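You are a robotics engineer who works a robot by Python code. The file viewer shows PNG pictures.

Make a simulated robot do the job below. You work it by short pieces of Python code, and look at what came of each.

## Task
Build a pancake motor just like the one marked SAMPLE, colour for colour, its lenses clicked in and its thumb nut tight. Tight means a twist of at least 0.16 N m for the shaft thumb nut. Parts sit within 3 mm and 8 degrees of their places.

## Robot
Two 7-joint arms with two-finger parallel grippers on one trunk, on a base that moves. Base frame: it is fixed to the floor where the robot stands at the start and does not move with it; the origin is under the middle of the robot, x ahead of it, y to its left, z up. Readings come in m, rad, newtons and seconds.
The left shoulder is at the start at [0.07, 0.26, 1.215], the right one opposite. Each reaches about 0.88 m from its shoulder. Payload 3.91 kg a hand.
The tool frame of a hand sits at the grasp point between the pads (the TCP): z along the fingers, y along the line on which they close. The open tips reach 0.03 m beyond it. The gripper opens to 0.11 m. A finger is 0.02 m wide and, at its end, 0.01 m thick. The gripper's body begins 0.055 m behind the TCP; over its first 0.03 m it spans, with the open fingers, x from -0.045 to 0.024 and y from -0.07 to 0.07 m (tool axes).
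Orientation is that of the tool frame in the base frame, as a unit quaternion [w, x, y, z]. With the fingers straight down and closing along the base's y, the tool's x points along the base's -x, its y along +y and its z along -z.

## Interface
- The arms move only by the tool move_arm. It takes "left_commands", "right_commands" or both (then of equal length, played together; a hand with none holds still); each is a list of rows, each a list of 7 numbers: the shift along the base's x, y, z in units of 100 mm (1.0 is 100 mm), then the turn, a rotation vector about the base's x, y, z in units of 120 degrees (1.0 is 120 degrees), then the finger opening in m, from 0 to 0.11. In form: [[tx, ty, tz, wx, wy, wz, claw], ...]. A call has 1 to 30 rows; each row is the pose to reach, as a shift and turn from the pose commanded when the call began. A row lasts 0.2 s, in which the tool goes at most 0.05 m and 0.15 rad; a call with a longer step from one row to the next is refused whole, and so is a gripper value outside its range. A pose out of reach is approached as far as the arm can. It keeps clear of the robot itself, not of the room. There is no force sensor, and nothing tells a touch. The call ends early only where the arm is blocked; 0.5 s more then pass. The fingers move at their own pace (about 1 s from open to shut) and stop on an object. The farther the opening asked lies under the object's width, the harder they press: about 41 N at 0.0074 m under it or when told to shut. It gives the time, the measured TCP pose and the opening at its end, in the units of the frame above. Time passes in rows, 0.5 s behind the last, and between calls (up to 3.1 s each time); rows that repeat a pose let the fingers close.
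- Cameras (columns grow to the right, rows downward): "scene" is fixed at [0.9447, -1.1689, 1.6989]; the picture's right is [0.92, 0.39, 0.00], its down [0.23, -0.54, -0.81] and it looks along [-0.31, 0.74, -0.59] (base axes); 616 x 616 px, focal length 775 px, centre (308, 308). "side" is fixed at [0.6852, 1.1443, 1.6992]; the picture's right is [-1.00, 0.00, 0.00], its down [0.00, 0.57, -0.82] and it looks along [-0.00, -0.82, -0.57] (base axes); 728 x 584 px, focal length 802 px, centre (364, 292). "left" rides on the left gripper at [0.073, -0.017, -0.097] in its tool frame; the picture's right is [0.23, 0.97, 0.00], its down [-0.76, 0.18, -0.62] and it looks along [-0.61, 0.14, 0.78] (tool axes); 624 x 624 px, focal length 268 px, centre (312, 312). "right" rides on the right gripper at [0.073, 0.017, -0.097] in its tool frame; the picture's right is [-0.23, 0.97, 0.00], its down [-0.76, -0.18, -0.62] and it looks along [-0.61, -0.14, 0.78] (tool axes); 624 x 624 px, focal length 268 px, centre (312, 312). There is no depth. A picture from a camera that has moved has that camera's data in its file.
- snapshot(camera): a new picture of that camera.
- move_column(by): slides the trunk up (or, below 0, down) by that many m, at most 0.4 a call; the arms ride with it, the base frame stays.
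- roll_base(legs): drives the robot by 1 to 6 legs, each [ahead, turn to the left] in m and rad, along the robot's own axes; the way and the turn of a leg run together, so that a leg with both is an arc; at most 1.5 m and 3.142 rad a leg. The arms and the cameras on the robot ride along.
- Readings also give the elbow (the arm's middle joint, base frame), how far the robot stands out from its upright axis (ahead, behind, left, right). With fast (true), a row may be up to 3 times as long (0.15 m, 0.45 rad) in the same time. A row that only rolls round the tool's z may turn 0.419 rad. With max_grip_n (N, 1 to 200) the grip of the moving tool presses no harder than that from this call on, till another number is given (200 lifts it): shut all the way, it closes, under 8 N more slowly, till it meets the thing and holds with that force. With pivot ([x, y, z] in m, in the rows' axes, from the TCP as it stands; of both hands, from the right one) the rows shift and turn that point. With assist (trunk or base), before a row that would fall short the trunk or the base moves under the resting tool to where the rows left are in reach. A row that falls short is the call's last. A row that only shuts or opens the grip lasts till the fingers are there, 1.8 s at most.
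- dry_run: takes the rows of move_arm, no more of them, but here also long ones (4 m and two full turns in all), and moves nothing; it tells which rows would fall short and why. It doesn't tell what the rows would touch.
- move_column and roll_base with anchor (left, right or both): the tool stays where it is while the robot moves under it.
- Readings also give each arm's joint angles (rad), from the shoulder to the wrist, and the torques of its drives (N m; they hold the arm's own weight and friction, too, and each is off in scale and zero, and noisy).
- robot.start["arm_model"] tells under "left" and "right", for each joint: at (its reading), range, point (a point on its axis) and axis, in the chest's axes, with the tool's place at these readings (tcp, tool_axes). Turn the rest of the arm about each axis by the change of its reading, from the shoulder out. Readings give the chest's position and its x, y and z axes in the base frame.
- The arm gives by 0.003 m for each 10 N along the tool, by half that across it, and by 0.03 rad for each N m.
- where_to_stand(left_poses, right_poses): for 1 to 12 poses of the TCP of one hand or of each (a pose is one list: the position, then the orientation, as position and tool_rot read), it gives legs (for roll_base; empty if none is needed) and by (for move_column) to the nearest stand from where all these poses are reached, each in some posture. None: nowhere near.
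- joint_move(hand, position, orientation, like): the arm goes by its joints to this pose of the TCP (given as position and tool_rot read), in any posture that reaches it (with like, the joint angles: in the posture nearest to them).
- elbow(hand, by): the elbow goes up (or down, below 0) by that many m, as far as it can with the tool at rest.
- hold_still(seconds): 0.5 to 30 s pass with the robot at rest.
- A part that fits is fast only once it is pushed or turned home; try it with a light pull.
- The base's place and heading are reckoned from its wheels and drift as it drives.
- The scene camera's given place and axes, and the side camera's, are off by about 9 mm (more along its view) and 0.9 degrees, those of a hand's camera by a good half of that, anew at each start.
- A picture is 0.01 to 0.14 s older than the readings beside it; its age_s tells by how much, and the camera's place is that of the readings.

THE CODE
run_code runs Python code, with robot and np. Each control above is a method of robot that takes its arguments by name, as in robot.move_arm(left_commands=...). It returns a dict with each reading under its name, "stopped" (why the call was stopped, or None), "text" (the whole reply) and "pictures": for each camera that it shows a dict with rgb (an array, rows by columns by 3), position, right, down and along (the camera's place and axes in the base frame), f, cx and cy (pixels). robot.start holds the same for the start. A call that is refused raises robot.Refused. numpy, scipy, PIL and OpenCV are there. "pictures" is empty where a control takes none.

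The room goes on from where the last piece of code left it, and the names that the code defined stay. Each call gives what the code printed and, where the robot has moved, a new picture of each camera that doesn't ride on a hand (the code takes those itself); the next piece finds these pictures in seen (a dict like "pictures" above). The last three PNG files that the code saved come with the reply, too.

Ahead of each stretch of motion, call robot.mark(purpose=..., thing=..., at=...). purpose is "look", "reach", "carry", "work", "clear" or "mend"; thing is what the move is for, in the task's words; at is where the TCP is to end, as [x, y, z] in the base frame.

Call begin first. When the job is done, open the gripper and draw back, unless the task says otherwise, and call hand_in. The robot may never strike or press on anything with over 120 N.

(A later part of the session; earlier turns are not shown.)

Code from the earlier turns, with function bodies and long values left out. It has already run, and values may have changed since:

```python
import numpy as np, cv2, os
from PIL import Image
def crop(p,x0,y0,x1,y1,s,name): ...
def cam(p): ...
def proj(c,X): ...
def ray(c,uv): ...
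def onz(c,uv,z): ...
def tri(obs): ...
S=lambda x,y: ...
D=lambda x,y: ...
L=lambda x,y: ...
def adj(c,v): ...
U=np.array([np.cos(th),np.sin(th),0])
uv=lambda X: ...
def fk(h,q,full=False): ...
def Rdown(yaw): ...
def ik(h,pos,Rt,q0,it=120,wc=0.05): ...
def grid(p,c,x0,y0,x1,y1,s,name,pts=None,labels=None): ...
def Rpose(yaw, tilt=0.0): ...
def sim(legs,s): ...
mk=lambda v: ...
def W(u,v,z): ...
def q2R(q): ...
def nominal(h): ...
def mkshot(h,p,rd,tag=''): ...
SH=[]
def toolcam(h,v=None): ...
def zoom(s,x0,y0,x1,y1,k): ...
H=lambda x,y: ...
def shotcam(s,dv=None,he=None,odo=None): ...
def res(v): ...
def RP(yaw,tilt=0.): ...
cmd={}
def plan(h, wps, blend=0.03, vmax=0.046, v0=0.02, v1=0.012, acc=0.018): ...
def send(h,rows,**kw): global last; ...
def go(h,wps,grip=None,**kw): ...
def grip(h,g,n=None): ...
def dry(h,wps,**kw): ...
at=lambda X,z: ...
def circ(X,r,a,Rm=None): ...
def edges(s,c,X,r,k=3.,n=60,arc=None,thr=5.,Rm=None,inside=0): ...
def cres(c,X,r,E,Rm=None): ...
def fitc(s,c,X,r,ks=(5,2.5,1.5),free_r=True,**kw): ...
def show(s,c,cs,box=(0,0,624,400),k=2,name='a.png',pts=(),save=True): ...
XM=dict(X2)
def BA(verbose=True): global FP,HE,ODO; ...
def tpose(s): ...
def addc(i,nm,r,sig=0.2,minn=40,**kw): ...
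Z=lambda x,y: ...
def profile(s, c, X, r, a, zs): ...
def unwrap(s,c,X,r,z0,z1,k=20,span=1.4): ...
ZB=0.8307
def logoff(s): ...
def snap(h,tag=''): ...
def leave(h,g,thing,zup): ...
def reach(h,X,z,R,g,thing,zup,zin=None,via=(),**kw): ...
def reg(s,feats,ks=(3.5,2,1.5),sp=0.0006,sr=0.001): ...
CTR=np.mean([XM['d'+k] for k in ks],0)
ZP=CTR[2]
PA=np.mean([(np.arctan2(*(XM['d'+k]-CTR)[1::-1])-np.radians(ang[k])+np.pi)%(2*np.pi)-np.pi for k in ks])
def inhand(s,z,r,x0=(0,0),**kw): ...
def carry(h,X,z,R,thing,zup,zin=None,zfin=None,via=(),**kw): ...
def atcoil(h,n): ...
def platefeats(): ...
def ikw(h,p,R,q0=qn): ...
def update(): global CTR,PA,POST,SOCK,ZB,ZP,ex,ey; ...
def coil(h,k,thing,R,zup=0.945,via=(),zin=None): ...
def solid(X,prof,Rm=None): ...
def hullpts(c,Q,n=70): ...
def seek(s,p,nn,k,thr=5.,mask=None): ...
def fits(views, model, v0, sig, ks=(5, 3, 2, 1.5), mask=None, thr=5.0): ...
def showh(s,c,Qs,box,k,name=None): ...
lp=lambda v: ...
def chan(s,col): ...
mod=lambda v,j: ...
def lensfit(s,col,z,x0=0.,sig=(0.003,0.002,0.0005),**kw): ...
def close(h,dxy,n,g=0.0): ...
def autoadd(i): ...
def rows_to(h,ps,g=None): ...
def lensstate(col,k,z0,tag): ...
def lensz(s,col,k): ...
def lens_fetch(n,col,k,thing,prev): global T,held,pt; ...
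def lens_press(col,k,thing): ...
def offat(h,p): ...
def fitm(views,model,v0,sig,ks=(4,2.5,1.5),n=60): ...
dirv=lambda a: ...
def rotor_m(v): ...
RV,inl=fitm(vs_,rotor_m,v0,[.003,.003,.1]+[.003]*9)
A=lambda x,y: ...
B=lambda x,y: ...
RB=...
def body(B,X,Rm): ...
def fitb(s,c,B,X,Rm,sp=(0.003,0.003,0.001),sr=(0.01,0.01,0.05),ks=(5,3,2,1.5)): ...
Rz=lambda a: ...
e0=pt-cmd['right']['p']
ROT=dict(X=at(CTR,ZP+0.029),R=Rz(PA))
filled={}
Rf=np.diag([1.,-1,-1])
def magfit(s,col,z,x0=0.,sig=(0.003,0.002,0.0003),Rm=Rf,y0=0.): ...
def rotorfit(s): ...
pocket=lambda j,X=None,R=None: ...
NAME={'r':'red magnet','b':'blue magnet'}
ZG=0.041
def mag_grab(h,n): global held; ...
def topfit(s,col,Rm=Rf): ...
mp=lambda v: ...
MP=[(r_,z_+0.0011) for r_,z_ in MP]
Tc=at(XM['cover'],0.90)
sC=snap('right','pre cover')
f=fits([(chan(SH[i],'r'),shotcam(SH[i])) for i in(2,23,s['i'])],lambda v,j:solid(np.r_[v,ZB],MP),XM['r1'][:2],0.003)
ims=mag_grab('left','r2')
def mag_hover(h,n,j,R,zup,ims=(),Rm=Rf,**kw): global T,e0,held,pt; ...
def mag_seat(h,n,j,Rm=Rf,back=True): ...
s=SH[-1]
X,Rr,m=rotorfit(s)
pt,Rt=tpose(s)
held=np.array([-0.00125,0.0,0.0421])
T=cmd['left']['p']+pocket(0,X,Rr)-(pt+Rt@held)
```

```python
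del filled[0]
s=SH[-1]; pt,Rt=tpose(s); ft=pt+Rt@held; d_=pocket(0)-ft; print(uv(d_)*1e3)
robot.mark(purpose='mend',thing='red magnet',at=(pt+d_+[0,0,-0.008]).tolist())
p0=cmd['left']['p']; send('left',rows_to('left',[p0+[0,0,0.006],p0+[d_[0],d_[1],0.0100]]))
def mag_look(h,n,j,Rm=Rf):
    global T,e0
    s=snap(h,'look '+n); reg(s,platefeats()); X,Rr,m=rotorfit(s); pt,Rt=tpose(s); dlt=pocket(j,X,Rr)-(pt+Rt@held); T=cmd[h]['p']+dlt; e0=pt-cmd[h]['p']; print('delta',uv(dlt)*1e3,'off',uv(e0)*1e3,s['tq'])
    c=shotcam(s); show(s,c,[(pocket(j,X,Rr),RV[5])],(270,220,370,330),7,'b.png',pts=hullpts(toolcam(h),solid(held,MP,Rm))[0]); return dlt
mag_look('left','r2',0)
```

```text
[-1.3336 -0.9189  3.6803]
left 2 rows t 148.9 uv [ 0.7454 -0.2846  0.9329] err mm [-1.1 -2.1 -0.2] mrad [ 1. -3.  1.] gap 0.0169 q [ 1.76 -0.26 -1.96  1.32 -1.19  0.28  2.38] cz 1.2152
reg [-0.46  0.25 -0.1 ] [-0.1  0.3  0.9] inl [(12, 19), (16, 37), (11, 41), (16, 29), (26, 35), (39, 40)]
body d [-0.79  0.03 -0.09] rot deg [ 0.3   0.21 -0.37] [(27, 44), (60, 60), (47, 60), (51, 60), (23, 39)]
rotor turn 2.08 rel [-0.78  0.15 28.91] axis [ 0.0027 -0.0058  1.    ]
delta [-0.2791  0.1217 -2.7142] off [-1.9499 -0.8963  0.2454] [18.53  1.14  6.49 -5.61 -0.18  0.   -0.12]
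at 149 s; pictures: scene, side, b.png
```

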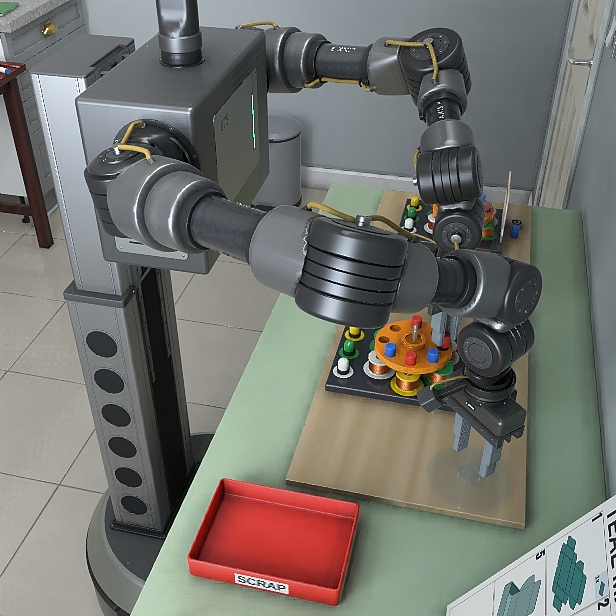

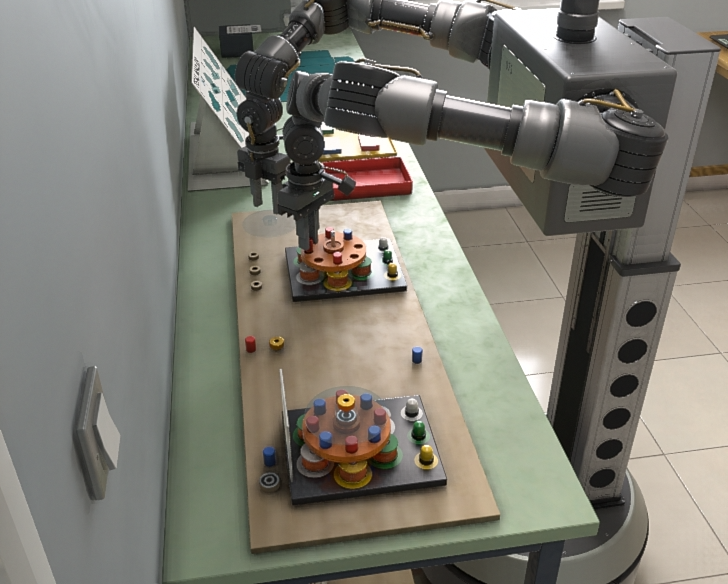

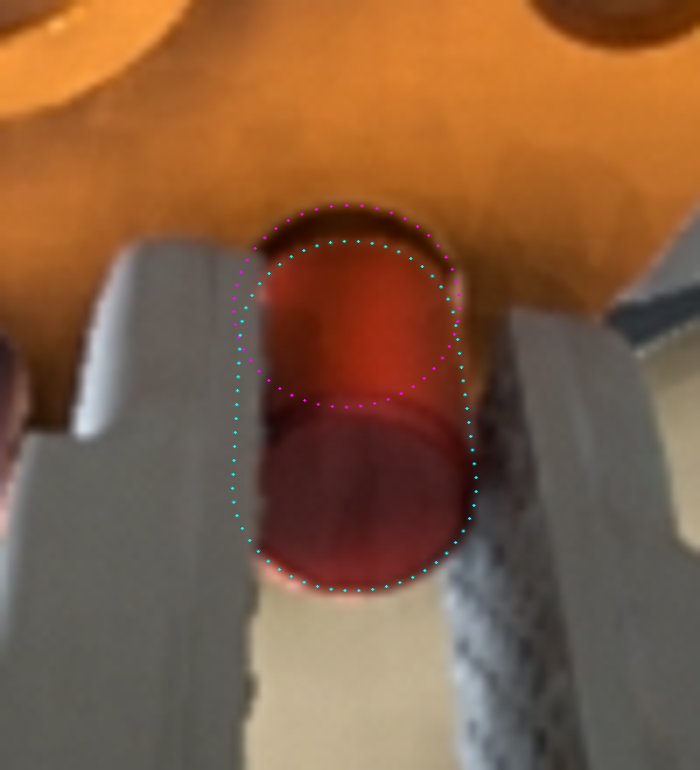

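```python
def mag_seat(h,n,j,Rm=Rf,back=True):
    z0=cmd[h]['p'][2]-T[2]; s0=SH[-1]; lat=np.linalg.norm((cmd[h]['p']-T)[:2])
    bk=(pocket(j,R=Rz(PA))-pocket(j))*(1 if back else 0); bk=bk*min(1,0.003/max(np.linalg.norm(bk),1e-9))
    pre=[(z0*0.5,0)] if (lat>0.0005 or z0>0.003) else []
    send(h,rows_to(h,[T+[0,0,z]+bk*k for z,k in pre+[(-0.0005,0),(-0.004,0),(-0.0062,.4),(-0.0076,1)]]))
    s=snap(h,'seat '+n); filled[j]=n; reg(s,platefeats()); X,Rr,m=rotorfit(s); pt,Rt=tpose(s)
    rel=pt+Rt@held-pocket(j,X,Rr); print('magnet foot vs pocket mouth',uv(rel)*1e3,'dev',uv(pt-cmd[h]['p']-e0)*1e3,s['tq'])
    tc=toolcam(h); Image.fromarray(np.hstack([showh(x,tc,[solid(held,MP,Rm)],(260,210,380,340),5) for x in(s0,s)])).save('c.png')
    if rel[2]>-0.006 or np.linalg.norm(rel[:2])>0.002: raise RuntimeError('not seated?')
robot.mark(purpose='carry',thing='red magnet',at=(T+e0-[0,0,0.008]).tolist())
mag_seat('left','r2',0)
```

```text
left 4 rows t 150.1 uv [ 0.7452 -0.2863  0.9226] err mm [-1.9  0.2  1.4] mrad [ 1. -3.  2.] gap 0.0169 q [ 1.74 -0.26 -1.96  1.3  -1.19  0.27  2.37] cz 1.2152
reg [ 0.21  0.03 -0.46] [-0.  -0.5 -0.1] inl [(10, 22), (12, 35), (11, 31), (13, 37), (17, 32), (34, 34)]
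body d [-0.52  0.08  0.23] rot deg [ 0.37  0.2  -0.42] [(58, 59), (49, 60), (48, 60), (19, 39)]
rotor turn 1.66 rel [-0.5   0.16 29.23] axis [ 0.0025 -0.007   1.    ]
magnet foot vs pocket mouth [ 0.5368 -0.8371 -6.8647] dev [0.7911 0.5878 1.0647] [17.93 -0.44  6.26 -5.87  0.08  0.13 -0.14]
at 150 s; pictures: scene, side, c.png
```

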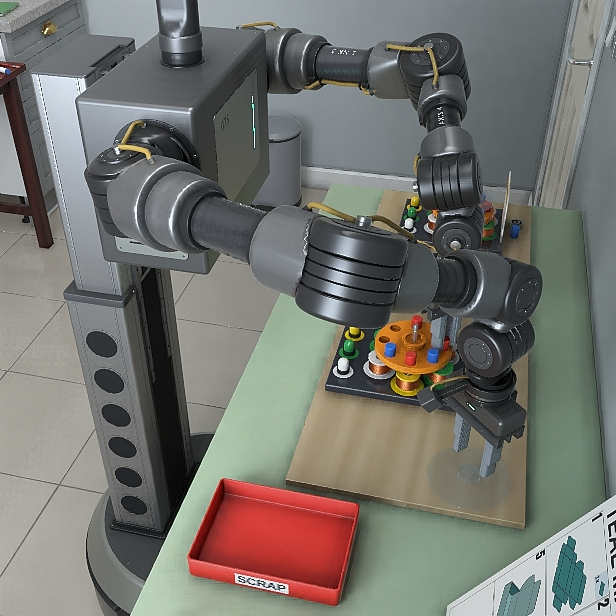

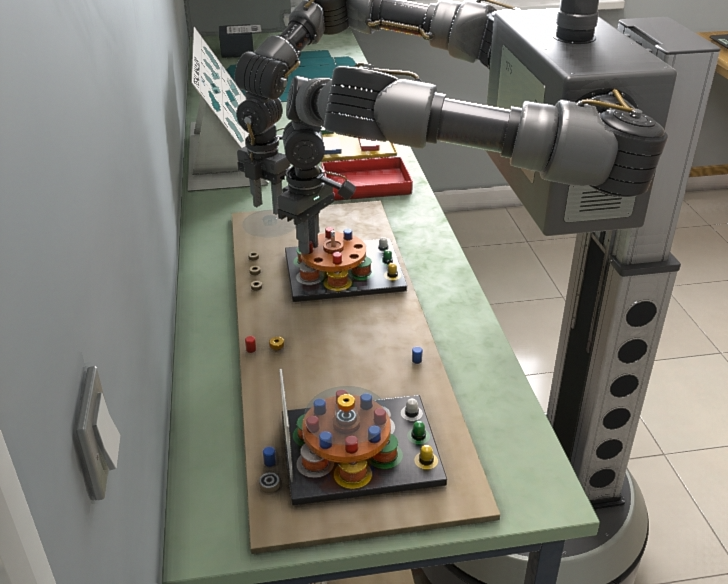

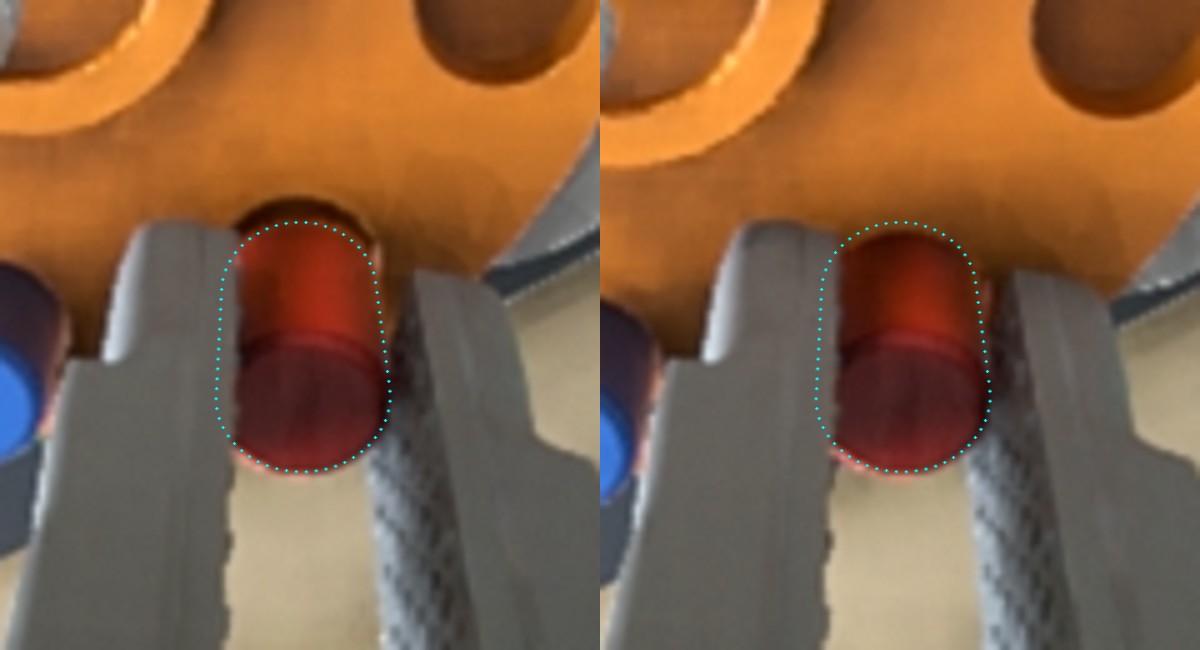

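```python
def rotorfit(s):
    c=shotcam(s); B=[RB[j] for j in range(8) if j not in filled]+[RB[8],RB[9]]
    X,R,n=fitb(s,c,B,ROT['X'],ROT['R'],sp=(0.0006,0.0006,0.0004),sr=(0.005,0.005,0.03),ks=(5,3,2,1.5)); ROT['R']=Rz(np.arctan2(R[1,0],R[0,0]))
    print('rotor turn',round(np.degrees(np.arctan2(R[1,0],R[0,0])-PA),2),'rel',np.round(uv(X-CTR)*1e3,2),'axis',uv(R[:,2])); return X,R,n
ROT['X']=at(CTR,ZP+0.0292)
def mag_hover(h,n,j,R,zup,ims=(),Rm=Rf,**kw):
    global held,T,pt,e0
    col=n[0]; pk=pocket(j); o=-R@held
    carry(h,pk+o,pk[2]+0.004+o[2],R,NAME[col],zup,zfin=pk[2]-0.008+o[2],v1=0.005,acc=0.012,**kw)
    s=snap(h,'hover '+n); reg(s,platefeats()); logoff(s); f=magfit(s,col,held[2],x0=held[0],sig=(0.003,0.001,0.0001),Rm=Rm)
    X,Rr,m=rotorfit(s); pt,Rt=tpose(s); dlt=pocket(j,X,Rr)-(pt+Rt@held); T=cmd[h]['p']+dlt; e0=pt-cmd[h]['p']; print('delta',uv(dlt)*1e3,'off',uv(e0)*1e3,s['tq'])
    Image.fromarray(np.hstack(list(ims)+[showh(s,toolcam(h),[solid(held,MP,Rm)],(260,210,380,340),5)])).save('b.png'); show(s,shotcam(s),[(a,b,Rr) for a,b,_ in body(RB[:10],X,Rr)])
leave('left',0.026,'red magnet',0.96)
reach('left',XM['r1'],ZB+ZG,RP(-45),0.03,'red magnet',0.965,0.93,blend=[0.025,0.035])
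ims=mag_grab('left','r1'); held[1]=0
mag_hover('left','r1',4,RP(-45),0.965,ims,zin=0.975,blend=[0.06,0.025])
```

```text
left 1 rows t 150.6 uv [ 0.7452 -0.2863  0.9226] err mm [-1.6 -0.1  1.2] mrad [ 1. -3.  2.] gap 0.0258 q [ 1.74 -0.27 -1.96  1.3  -1.19  0.27  2.37] cz 1.2152
left 10 rows t 153.1 uv [ 0.8717 -0.0698  0.8721] err mm [-1.9 -0.4  1.3] mrad [0. 0. 2.] gap 0.0299 q [ 1.66  0.1  -2.17  1.13 -1.06  0.32  1.87] cz 1.217
magnet in hand [-0.24 -1.53 41.46] 50 70 0.31
left 2 rows t 154.4 uv [ 0.8706 -0.0709  0.8721] err mm [0.3 0.1 0.4] mrad [0. 0. 2.] gap 0.0167 q [ 1.66  0.09 -2.17  1.13 -1.06  0.32  1.87] cz 1.2169
magnet in hand [ 0.35  0.04 41.42] 39 53 0.28
left 12 rows t 157.2 uv [ 0.6488 -0.2888  0.9337] err mm [ 0.4 -1.2  1.9] mrad [ 2. -1.  2.] gap 0.0167 q [ 1.76 -0.25 -1.86  1.68 -1.22  0.15  2.71] cz 1.2152
reg [-0.4  -0.37 -0.7 ] [-0.3  0.  -1.8] inl [(46, 57), (39, 55), (20, 34), (9, 25), (17, 37), (32, 43), (80, 80), (80, 80), (67, 69)]
magnet in hand [ 0.73 -0.27 41.42] 35 43 0.29
body d [-0.43 -0.16 -0.2 ] rot deg [ 0.06  0.09 -0.18] [(60, 60), (60, 60), (35, 45), (28, 47), (11, 19)]
rotor turn 1.48 rel [-0.44 -0.09 29.  ] axis [ 0.0014 -0.0013  1.    ]
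delta [-1.6039 -0.0032 -4.8896] off [-0.1397 -0.7621  1.2478] [16.33  0.08  7.4  -4.68  0.03  0.11 -0.18]
at 157 s; pictures: scene, side, b.png, a.png
```

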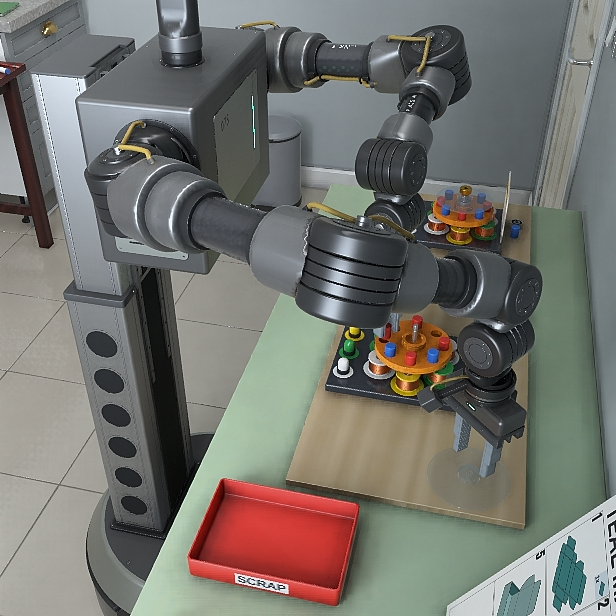

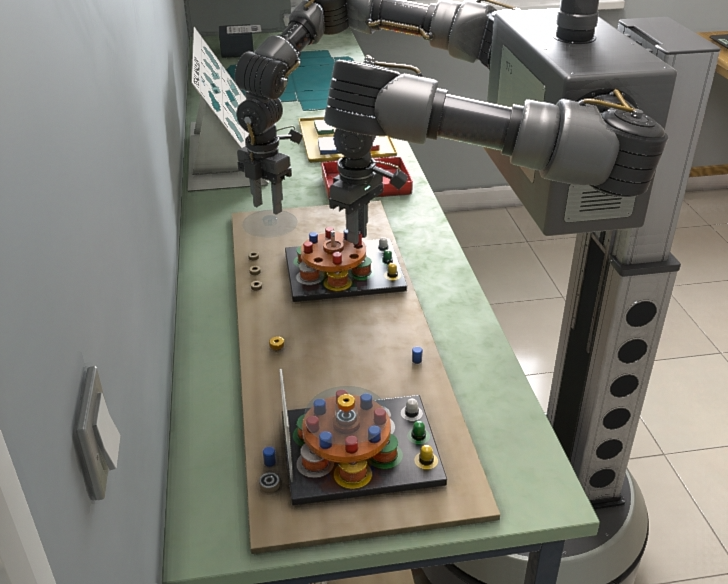

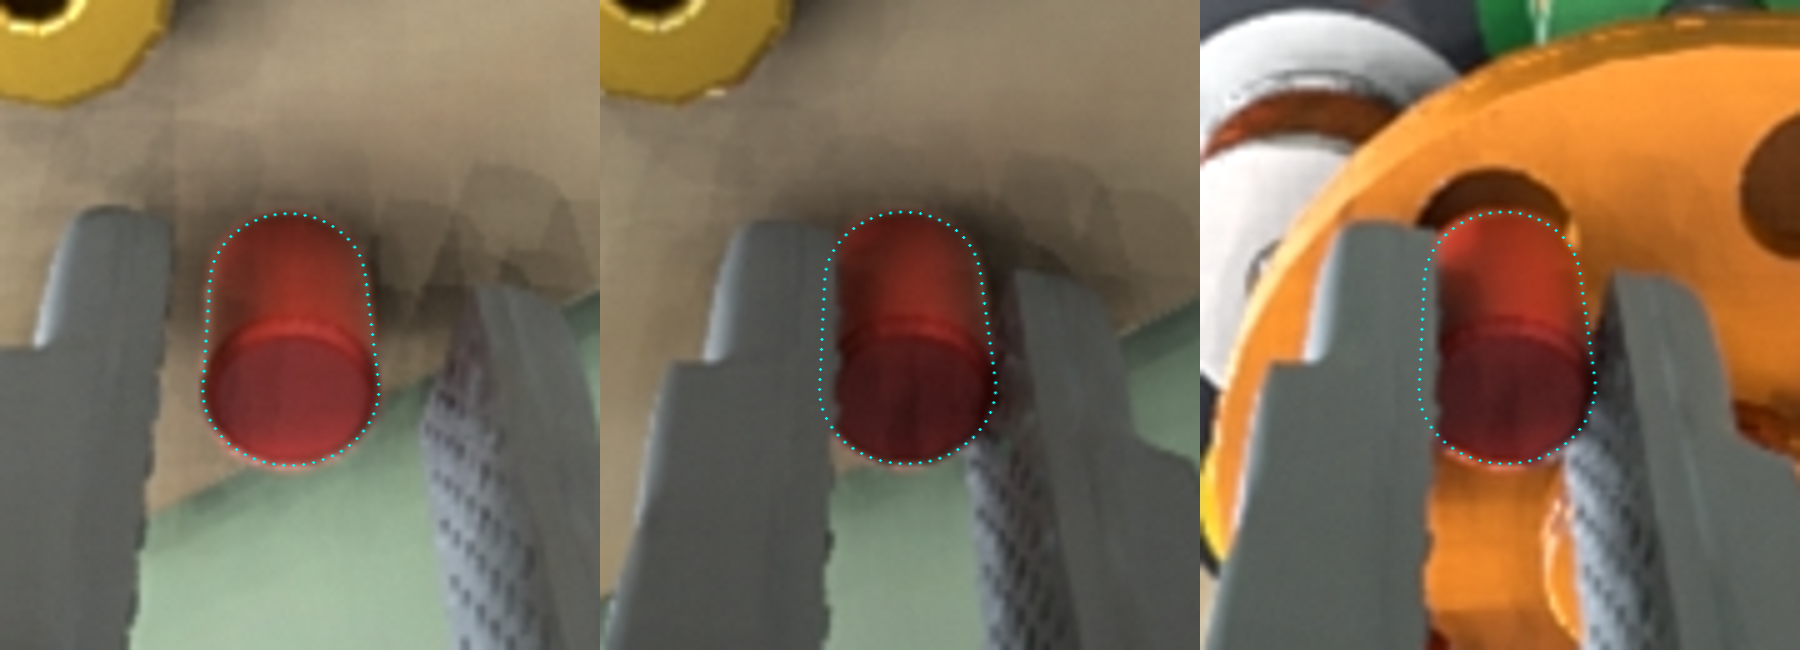

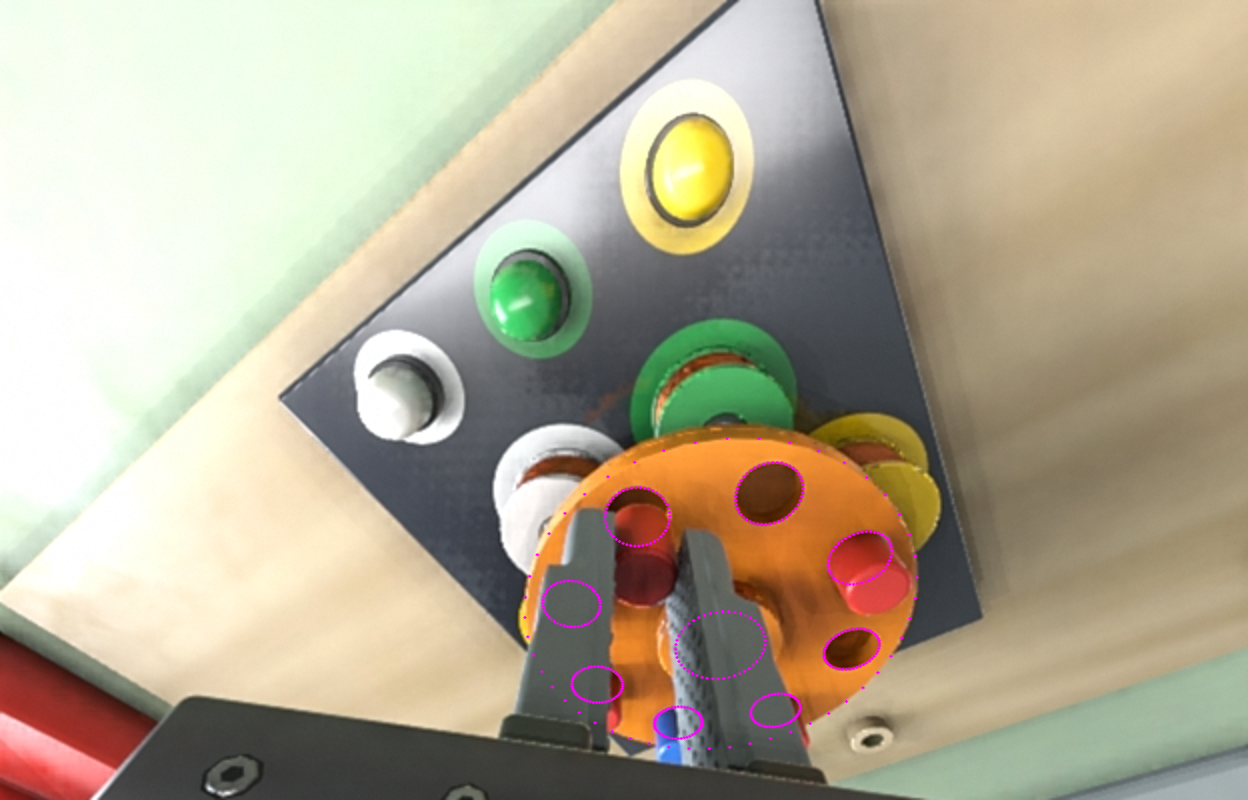

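```python
def mag_insert(h,n,j,Rm=Rf):
    for k in range(2):
        d_=T-cmd[h]['p']
        if np.linalg.norm(d_[:2])<(0.0007 if k==0 else 0.0012) and -d_[2]<0.005: break
        send(h,rows_to(h,[T+[0,0,min(0.002,-d_[2])]])); mag_look(h,n,j,Rm)
    mag_seat(h,n,j,Rm)
mag_insert('left','r1',4)
```

```text
left 1 rows t 157.9 uv [ 0.6472 -0.2888  0.9308] err mm [-1.9 -0.6  2.4] mrad [0. 0. 2.] gap 0.0167 q [ 1.76 -0.25 -1.86  1.68 -1.22  0.14  2.71] cz 1.2152
reg [ 0.3   0.01 -0.81] [-0.1  0.1 -2. ] inl [(52, 65), (42, 50), (19, 32), (9, 24), (14, 36), (39, 46), (80, 80), (80, 80), (67, 68)]
body d [-0.16 -0.1  -0.52] rot deg [ 0.13 -0.04  0.05] [(60, 60), (59, 60), (24, 45), (34, 51), (5, 17)]
rotor turn 1.53 rel [-0.18 -0.08 28.68] axis [-0.001  -0.0022  1.    ]
delta [ 0.6521 -0.5029 -2.7934] off [-0.5293 -0.2867  1.5993] [16.02 -0.21  7.22 -4.8   0.02 -0.03 -0.17]
left 5 rows t 159.4 uv [ 0.6478 -0.288   0.9204] err mm [-1.2  0.1  2.8] mrad [0. 0. 2.] gap 0.0167 q [ 1.74 -0.25 -1.87  1.67 -1.22  0.12  2.71] cz 1.2152
reg [ 0.02 -1.05 -0.69] [-0.5  0.4 -1.3] inl [(49, 66), (38, 46), (18, 25), (12, 27), (7, 23), (32, 43), (80, 80), (80, 80), (65, 70)]
body d [-0.36  0.01 -0.23] rot deg [-0.13  0.04 -0.26] [(60, 60), (58, 60), (25, 45), (8, 18)]
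rotor turn 1.27 rel [-0.36  0.07 28.97] axis [0.001  0.0022 1.    ]
magnet foot vs pocket mouth [-0.1619  0.481  -8.0576] dev [-0.3214 -0.3653 -0.0634] [16.05  0.7   7.74 -3.95 -0.18  0.02 -0.09]
at 159 s; pictures: scene, side, b.png, c.png
```

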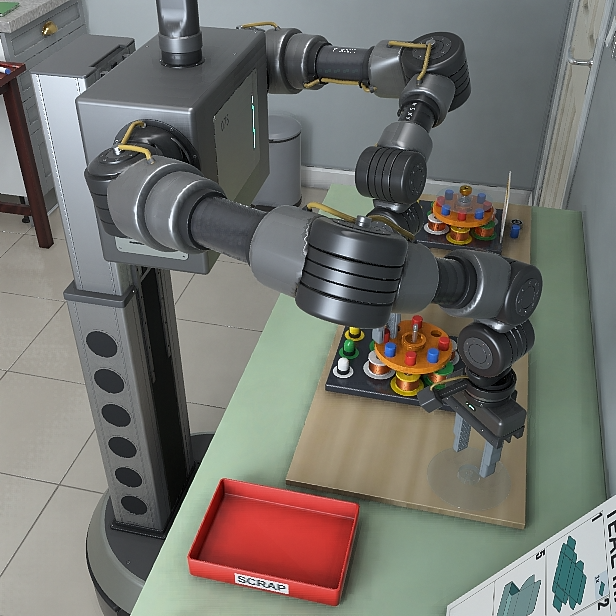

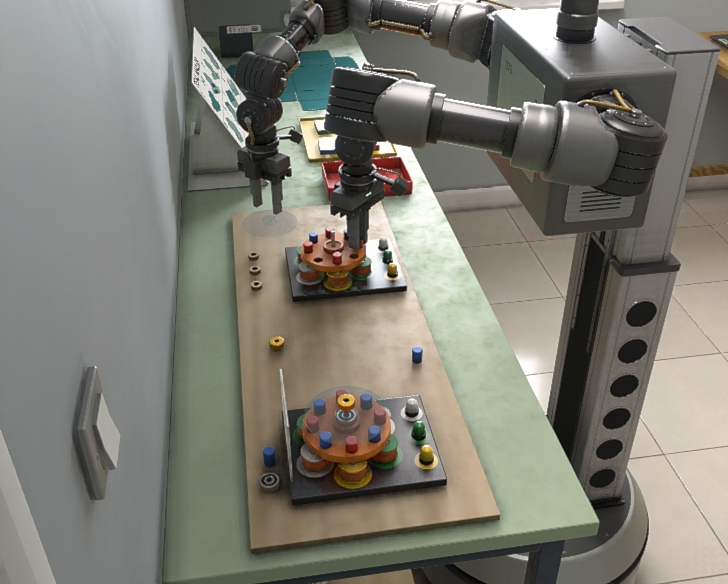

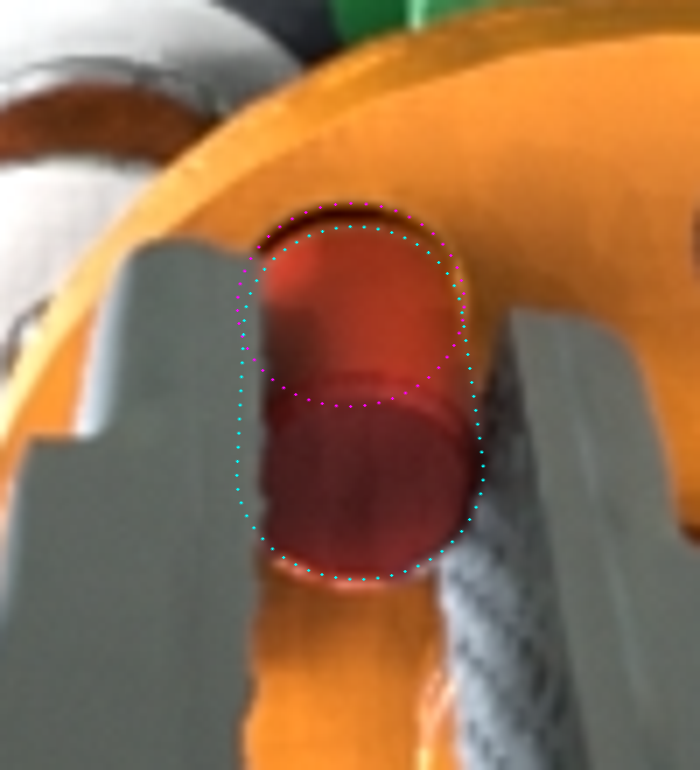

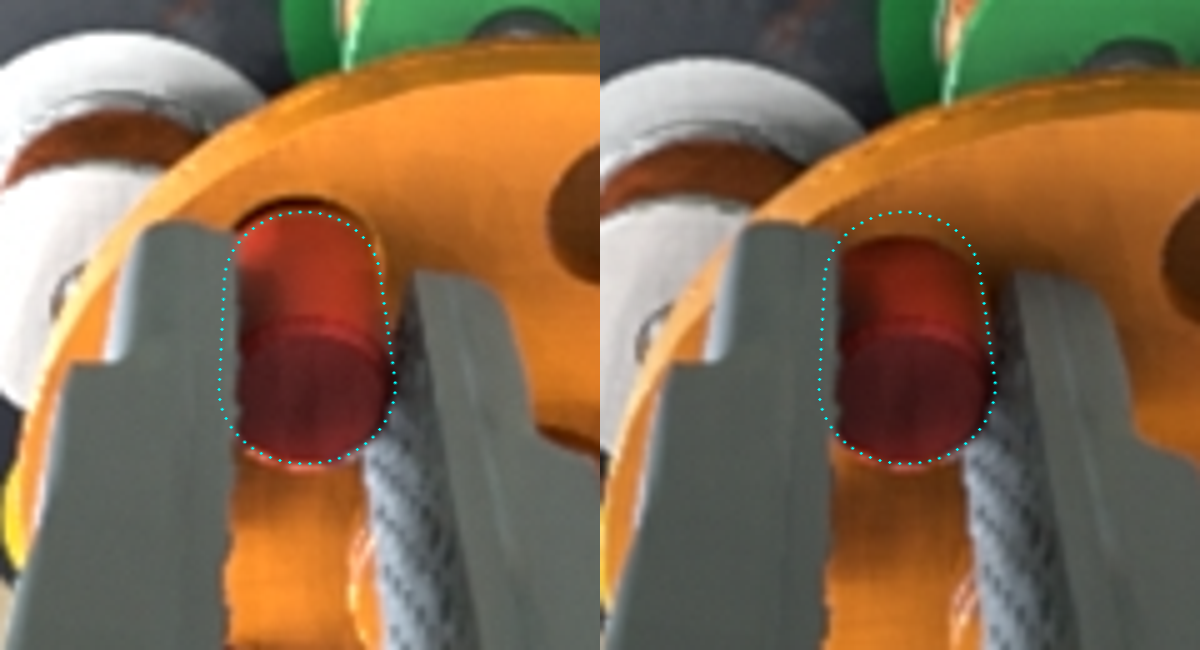

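```python
f=fits([(chan(SH[i],'b'),shotcam(SH[i])) for i in(0,11,17,24,4,5)],lambda v,j:solid(np.r_[v,ZB],MP),XM['b1'][:2],0.003); print(f,uv(np.r_[f['v'],0])); XM['b1'][:2]=f['v']
leave('left',0.026,'red magnet',0.96)
reach('left',XM['b1'],ZB+ZG,RP(-45),0.03,'blue magnet',0.96,0.925,blend=[0.025,0.035])
ims=mag_grab('left','b1'); held[1]=0
mag_hover('left','b1',3,RP(-45),0.93,ims,zin=0.962,blend=[0.04,0.022])
```

```text
{'v': array([0.5845, 0.0955]), 'n': 253, 'N': 316, 'rms': 0.2755890235312162} [0.5922 0.0055 0.    ]
left 1 rows t 160.1 uv [ 0.6478 -0.288   0.9204] err mm [-1.  -0.1  2.6] mrad [0. 0. 2.] gap 0.0257 q [ 1.74 -0.25 -1.87  1.67 -1.22  0.12  2.7 ] cz 1.2152
left 10 rows t 162.6 uv [0.5934 0.0062 0.872 ] err mm [-0.2 -0.8  0. ] mrad [0. 0. 2.] gap 0.0297 q [ 1.66  0.48 -2.1   2.39 -1.17 -0.29  2.62] cz 1.2162
magnet in hand [ 0.92  0.09 40.48] 64 70 0.28
left 1 rows t 163.7 uv [0.5934 0.0062 0.872 ] err mm [-1.2 -1.2 -0.4] mrad [0. 0. 2.] gap 0.017 q [ 1.66  0.48 -2.1   2.39 -1.17 -0.29  2.61] cz 1.2161
magnet in hand [ 0.99 -0.47 40.78] 41 52 0.24
left 11 rows t 166.3 uv [ 0.6628 -0.2541  0.933 ] err mm [-1.4 -2.1  2.6] mrad [0. 0. 2.] gap 0.0169 q [ 1.8  -0.17 -1.91  1.75 -1.16  0.16  2.7 ] cz 1.2143
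reg [ 0.14  0.78 -0.31] [-0.3  0.4 -1.1] inl [(52, 67), (40, 50), (9, 34), (14, 30), (15, 37), (39, 55), (80, 80), (72, 80), (68, 71)]
magnet in hand [ 1.22 -0.38 40.77] 30 52 0.32
body d [-0.44  0.27 -0.44] rot deg [0.29 0.21 0.09] [(4, 8), (34, 48), (32, 49), (16, 26)]
rotor turn 1.35 rel [-0.39  0.34 28.76] axis [ 0.0028 -0.0056  1.    ]
delta [-0.6247  0.9343 -6.0171] off [-0.8918 -1.4924  2.3862] [17.24  1.04  7.54 -4.32  0.05 -0.02 -0.09]
at 166 s; pictures: scene, side, b.png, a.png
```

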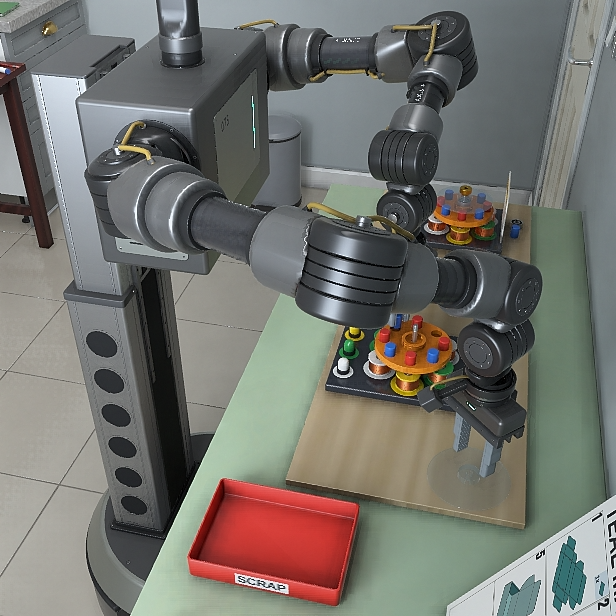

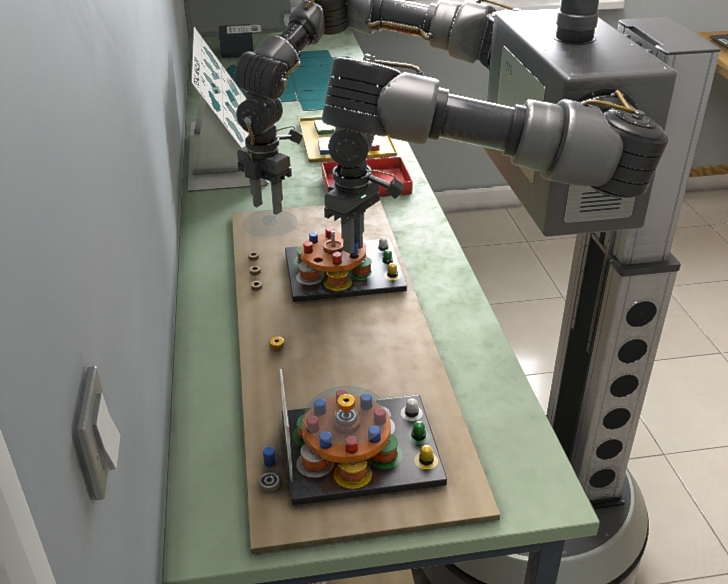

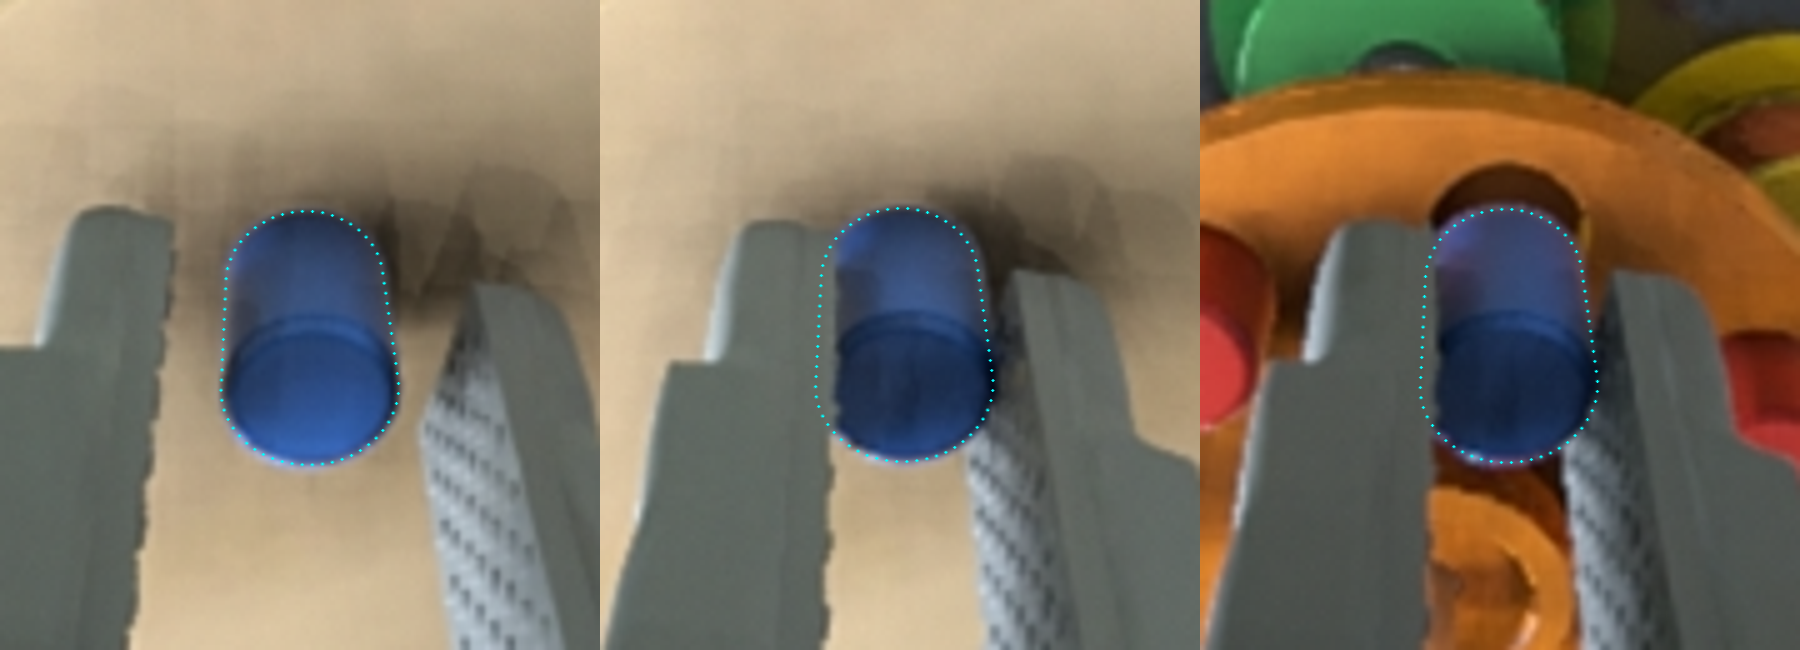

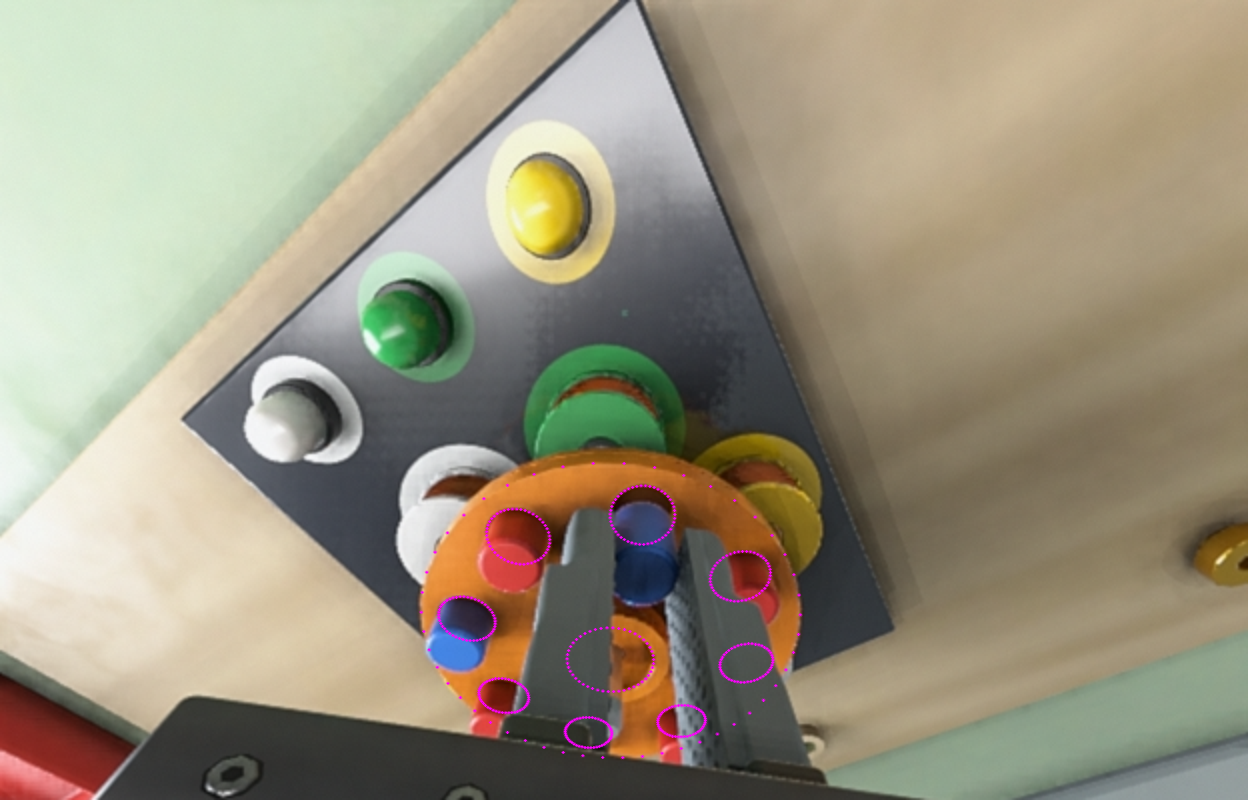

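```python
held[1]=-0.0002; T=T+cmd['left']['R']@np.array([0,0.0002,0])
mag_insert('left','b1',3)
```

```text
left 1 rows t 166.7 uv [ 0.6623 -0.253   0.929 ] err mm [-2.2 -1.6  1.8] mrad [0. 0. 2.] gap 0.0169 q [ 1.79 -0.17 -1.92  1.76 -1.16  0.15  2.7 ] cz 1.2142
reg [ 0.22  0.1  -0.17] [-0.6  0.1 -2.5] inl [(57, 65), (36, 44), (11, 30), (12, 38), (12, 34), (39, 57), (77, 79), (69, 74), (65, 66)]
body d [-0.43  0.04 -0.46] rot deg [ 0.2   0.15 -0.83] [(0, 0), (27, 44), (30, 40), (22, 30)]
rotor turn 0.52 rel [-0.42  0.1  28.74] axis [ 0.0021 -0.0039  1.    ]
delta [ 1.3166  0.0803 -1.6995] off [-1.7593 -1.2277  1.9831] [16.77  0.97  7.33 -4.38  0.06  0.03 -0.12]
left 1 rows t 167.2 uv [ 0.6636 -0.2529  0.929 ] err mm [-0.5 -1.8  1.4] mrad [0. 0. 2.] gap 0.0169 q [ 1.79 -0.17 -1.92  1.75 -1.16  0.15  2.69] cz 1.2142
reg [-0.32  0.45 -0.11] [-0.2  0.7 -2. ] inl [(49, 63), (35, 47), (10, 32), (12, 38), (15, 30), (39, 54), (80, 80), (70, 75), (68, 73)]
body d [-0.48 -0.05 -0.29] rot deg [ 0.17 -0.05  0.45] [(0, 1), (29, 41), (26, 43), (22, 29)]
rotor turn 0.97 rel [-0.48  0.03 28.91] axis [-0.0013 -0.0028  1.    ]
delta [-1.1913 -0.5143 -1.5918] off [-0.9329 -1.0861  1.8937] [16.61  0.81  7.11 -4.62  0.    0.06 -0.14]
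left 5 rows t 168.6 uv [ 0.663  -0.2528  0.9198] err mm [-0.7 -1.5  2.3] mrad [-1. -2.  2.] gap 0.0169 q [ 1.77 -0.17 -1.93  1.75 -1.15  0.13  2.69] cz 1.2143
reg [-0.32  0.4  -0.92] [-0.5  0.3 -1.8] inl [(51, 66), (32, 42), (10, 28), (9, 32), (13, 39), (43, 53), (80, 80), (69, 73), (68, 73)]
body d [-0.56  0.09 -0.24] rot deg [0.18 0.08 1.59] [(1, 2), (20, 37), (25, 33)]
rotor turn 2.56 rel [-0.54  0.17 28.96] axis [ 0.0009 -0.0032  1.    ]
magnet foot vs pocket mouth [ 1.33    1.3697 -8.0055] dev [-0.2854 -0.0102 -0.2636] [16.08  0.71  6.07 -3.77 -0.36  0.1  -0.13]
at 169 s; pictures: scene, side, b.png, c.png
```

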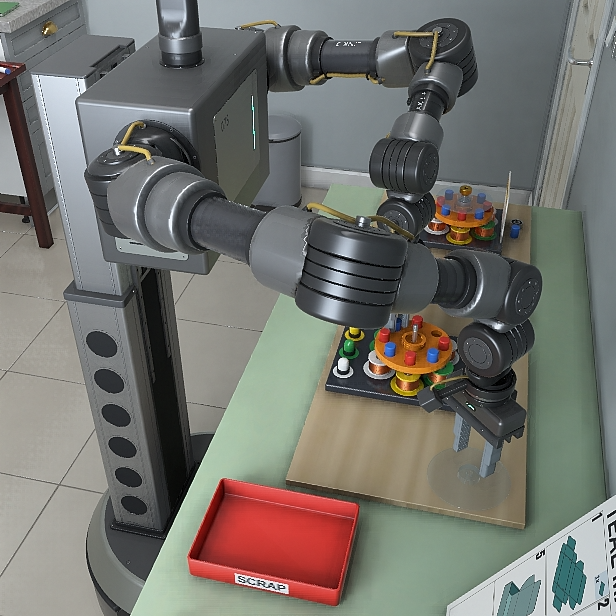

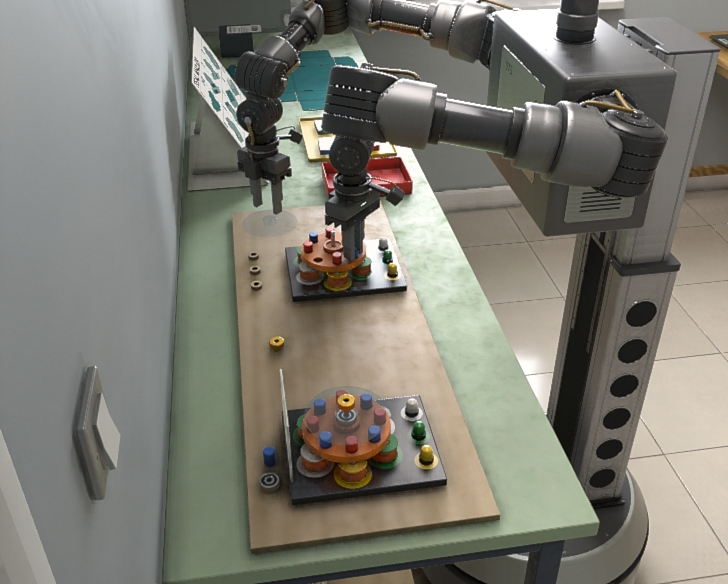

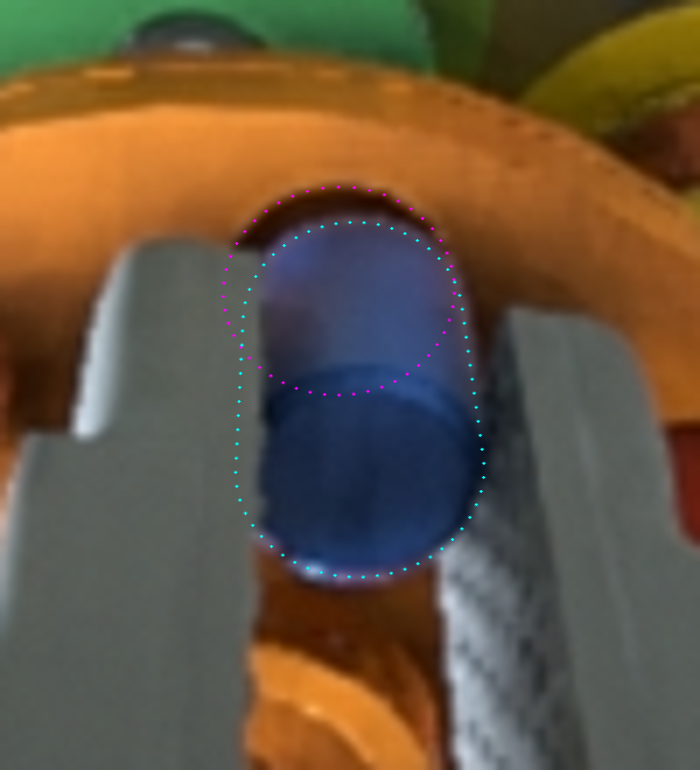

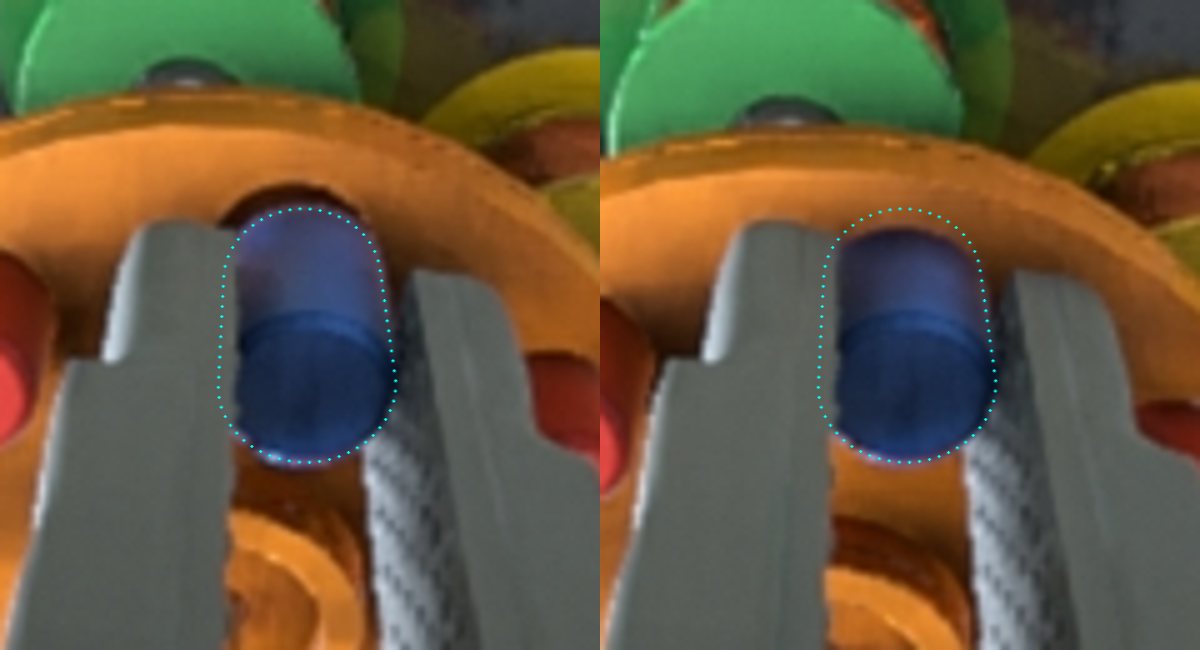

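```python
ROT['R']=Rz(PA+np.radians(1.2))
cs_=lambda i:shotcam(SH[i])
tn=tri([(cs_(23),H(795,461)),(cs_(2),H(936,420)),(cs_(0),L(551,599)),(cs_(5),D(194,606))]); tf=tri([(cs_(2),H(1148,471)),(cs_(0),L(693,605)),(cs_(5),(270+108/6,360+400/6))])
bn=tri([(cs_(23),H(705,319)),(cs_(6),H(913,246)),(cs_(7),H(1098,269)),(cs_(2),H(855,363))])
print('sign',uv(tn),uv(tf),uv(bn))
f=fits([(chan(SH[i],'b'),cs_(i)) for i in(2,4,5)],lambda v,j:solid(np.r_[v,ZB],MP),XM['b2'][:2],0.003,ks=(3,2,1.5)); print(f,uv(np.r_[f['v'],0]),uv(XM['b2'])); b2n=f['v']
def brg_m(v): return [(v[:3],v[3]),(v[:3],v[4]),(v[:3],v[5]),(v[:3],v[6])]
bv,inl=fitm([(SH[i],cs_(i)) for i in(2,5)],brg_m,np.r_[XM['brg'],0.0135,0.011,0.007,0.0045],0.002,ks=(2,1.5)); print(uv(bv[:3]),bv[2]-ZB,bv[3:],inl,uv(XM['brg']))
i1=show(SH[2],cs_(2),brg_m(bv),(440,195,510,245),12,save=False,pts=hullpts(cs_(2),solid(np.r_[b2n,ZB],MP))[0]); i2=show(SH[5],cs_(5),brg_m(bv),(245,442,295,492),12,save=False,pts=hullpts(cs_(5),solid(np.r_[b2n,ZB],MP))[0])
Image.fromarray(np.hstack([i1,i2])).save('a.png')
for tl in(6,9):
    R=RP(0,tl); Tg=np.r_[b2n,ZB+0.011]-R[:,2]*0.03
    dry('left',[(at(cmd['left']['p'],0.97),None,None),(W(0.87,0.04,0.96),R,None),(at(Tg,0.96)+0.008*U,None,None),(Tg,None,None)])
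```

```text
sign [0.8265 0.1382 0.9557] [0.8251 0.2569 0.9547] [0.8263 0.1377 0.8484]
{'v': array([0.8136, 0.327 ]), 'n': 191, 'N': 203, 'rms': 0.24037472065370324} [0.8539 0.1994 0.    ] [0.8536 0.1976 0.8549]
[0.8569 0.2432 0.8431] 0.011587256004227275 [0.0143 0.0109 0.0074 0.0039] [(96, 108), (109, 120), (117, 120), (111, 120)] [0.8573 0.2418 0.8431]
every row is in reach
every row is in reach
at 169 s; pictures: scene, side, a.png
```

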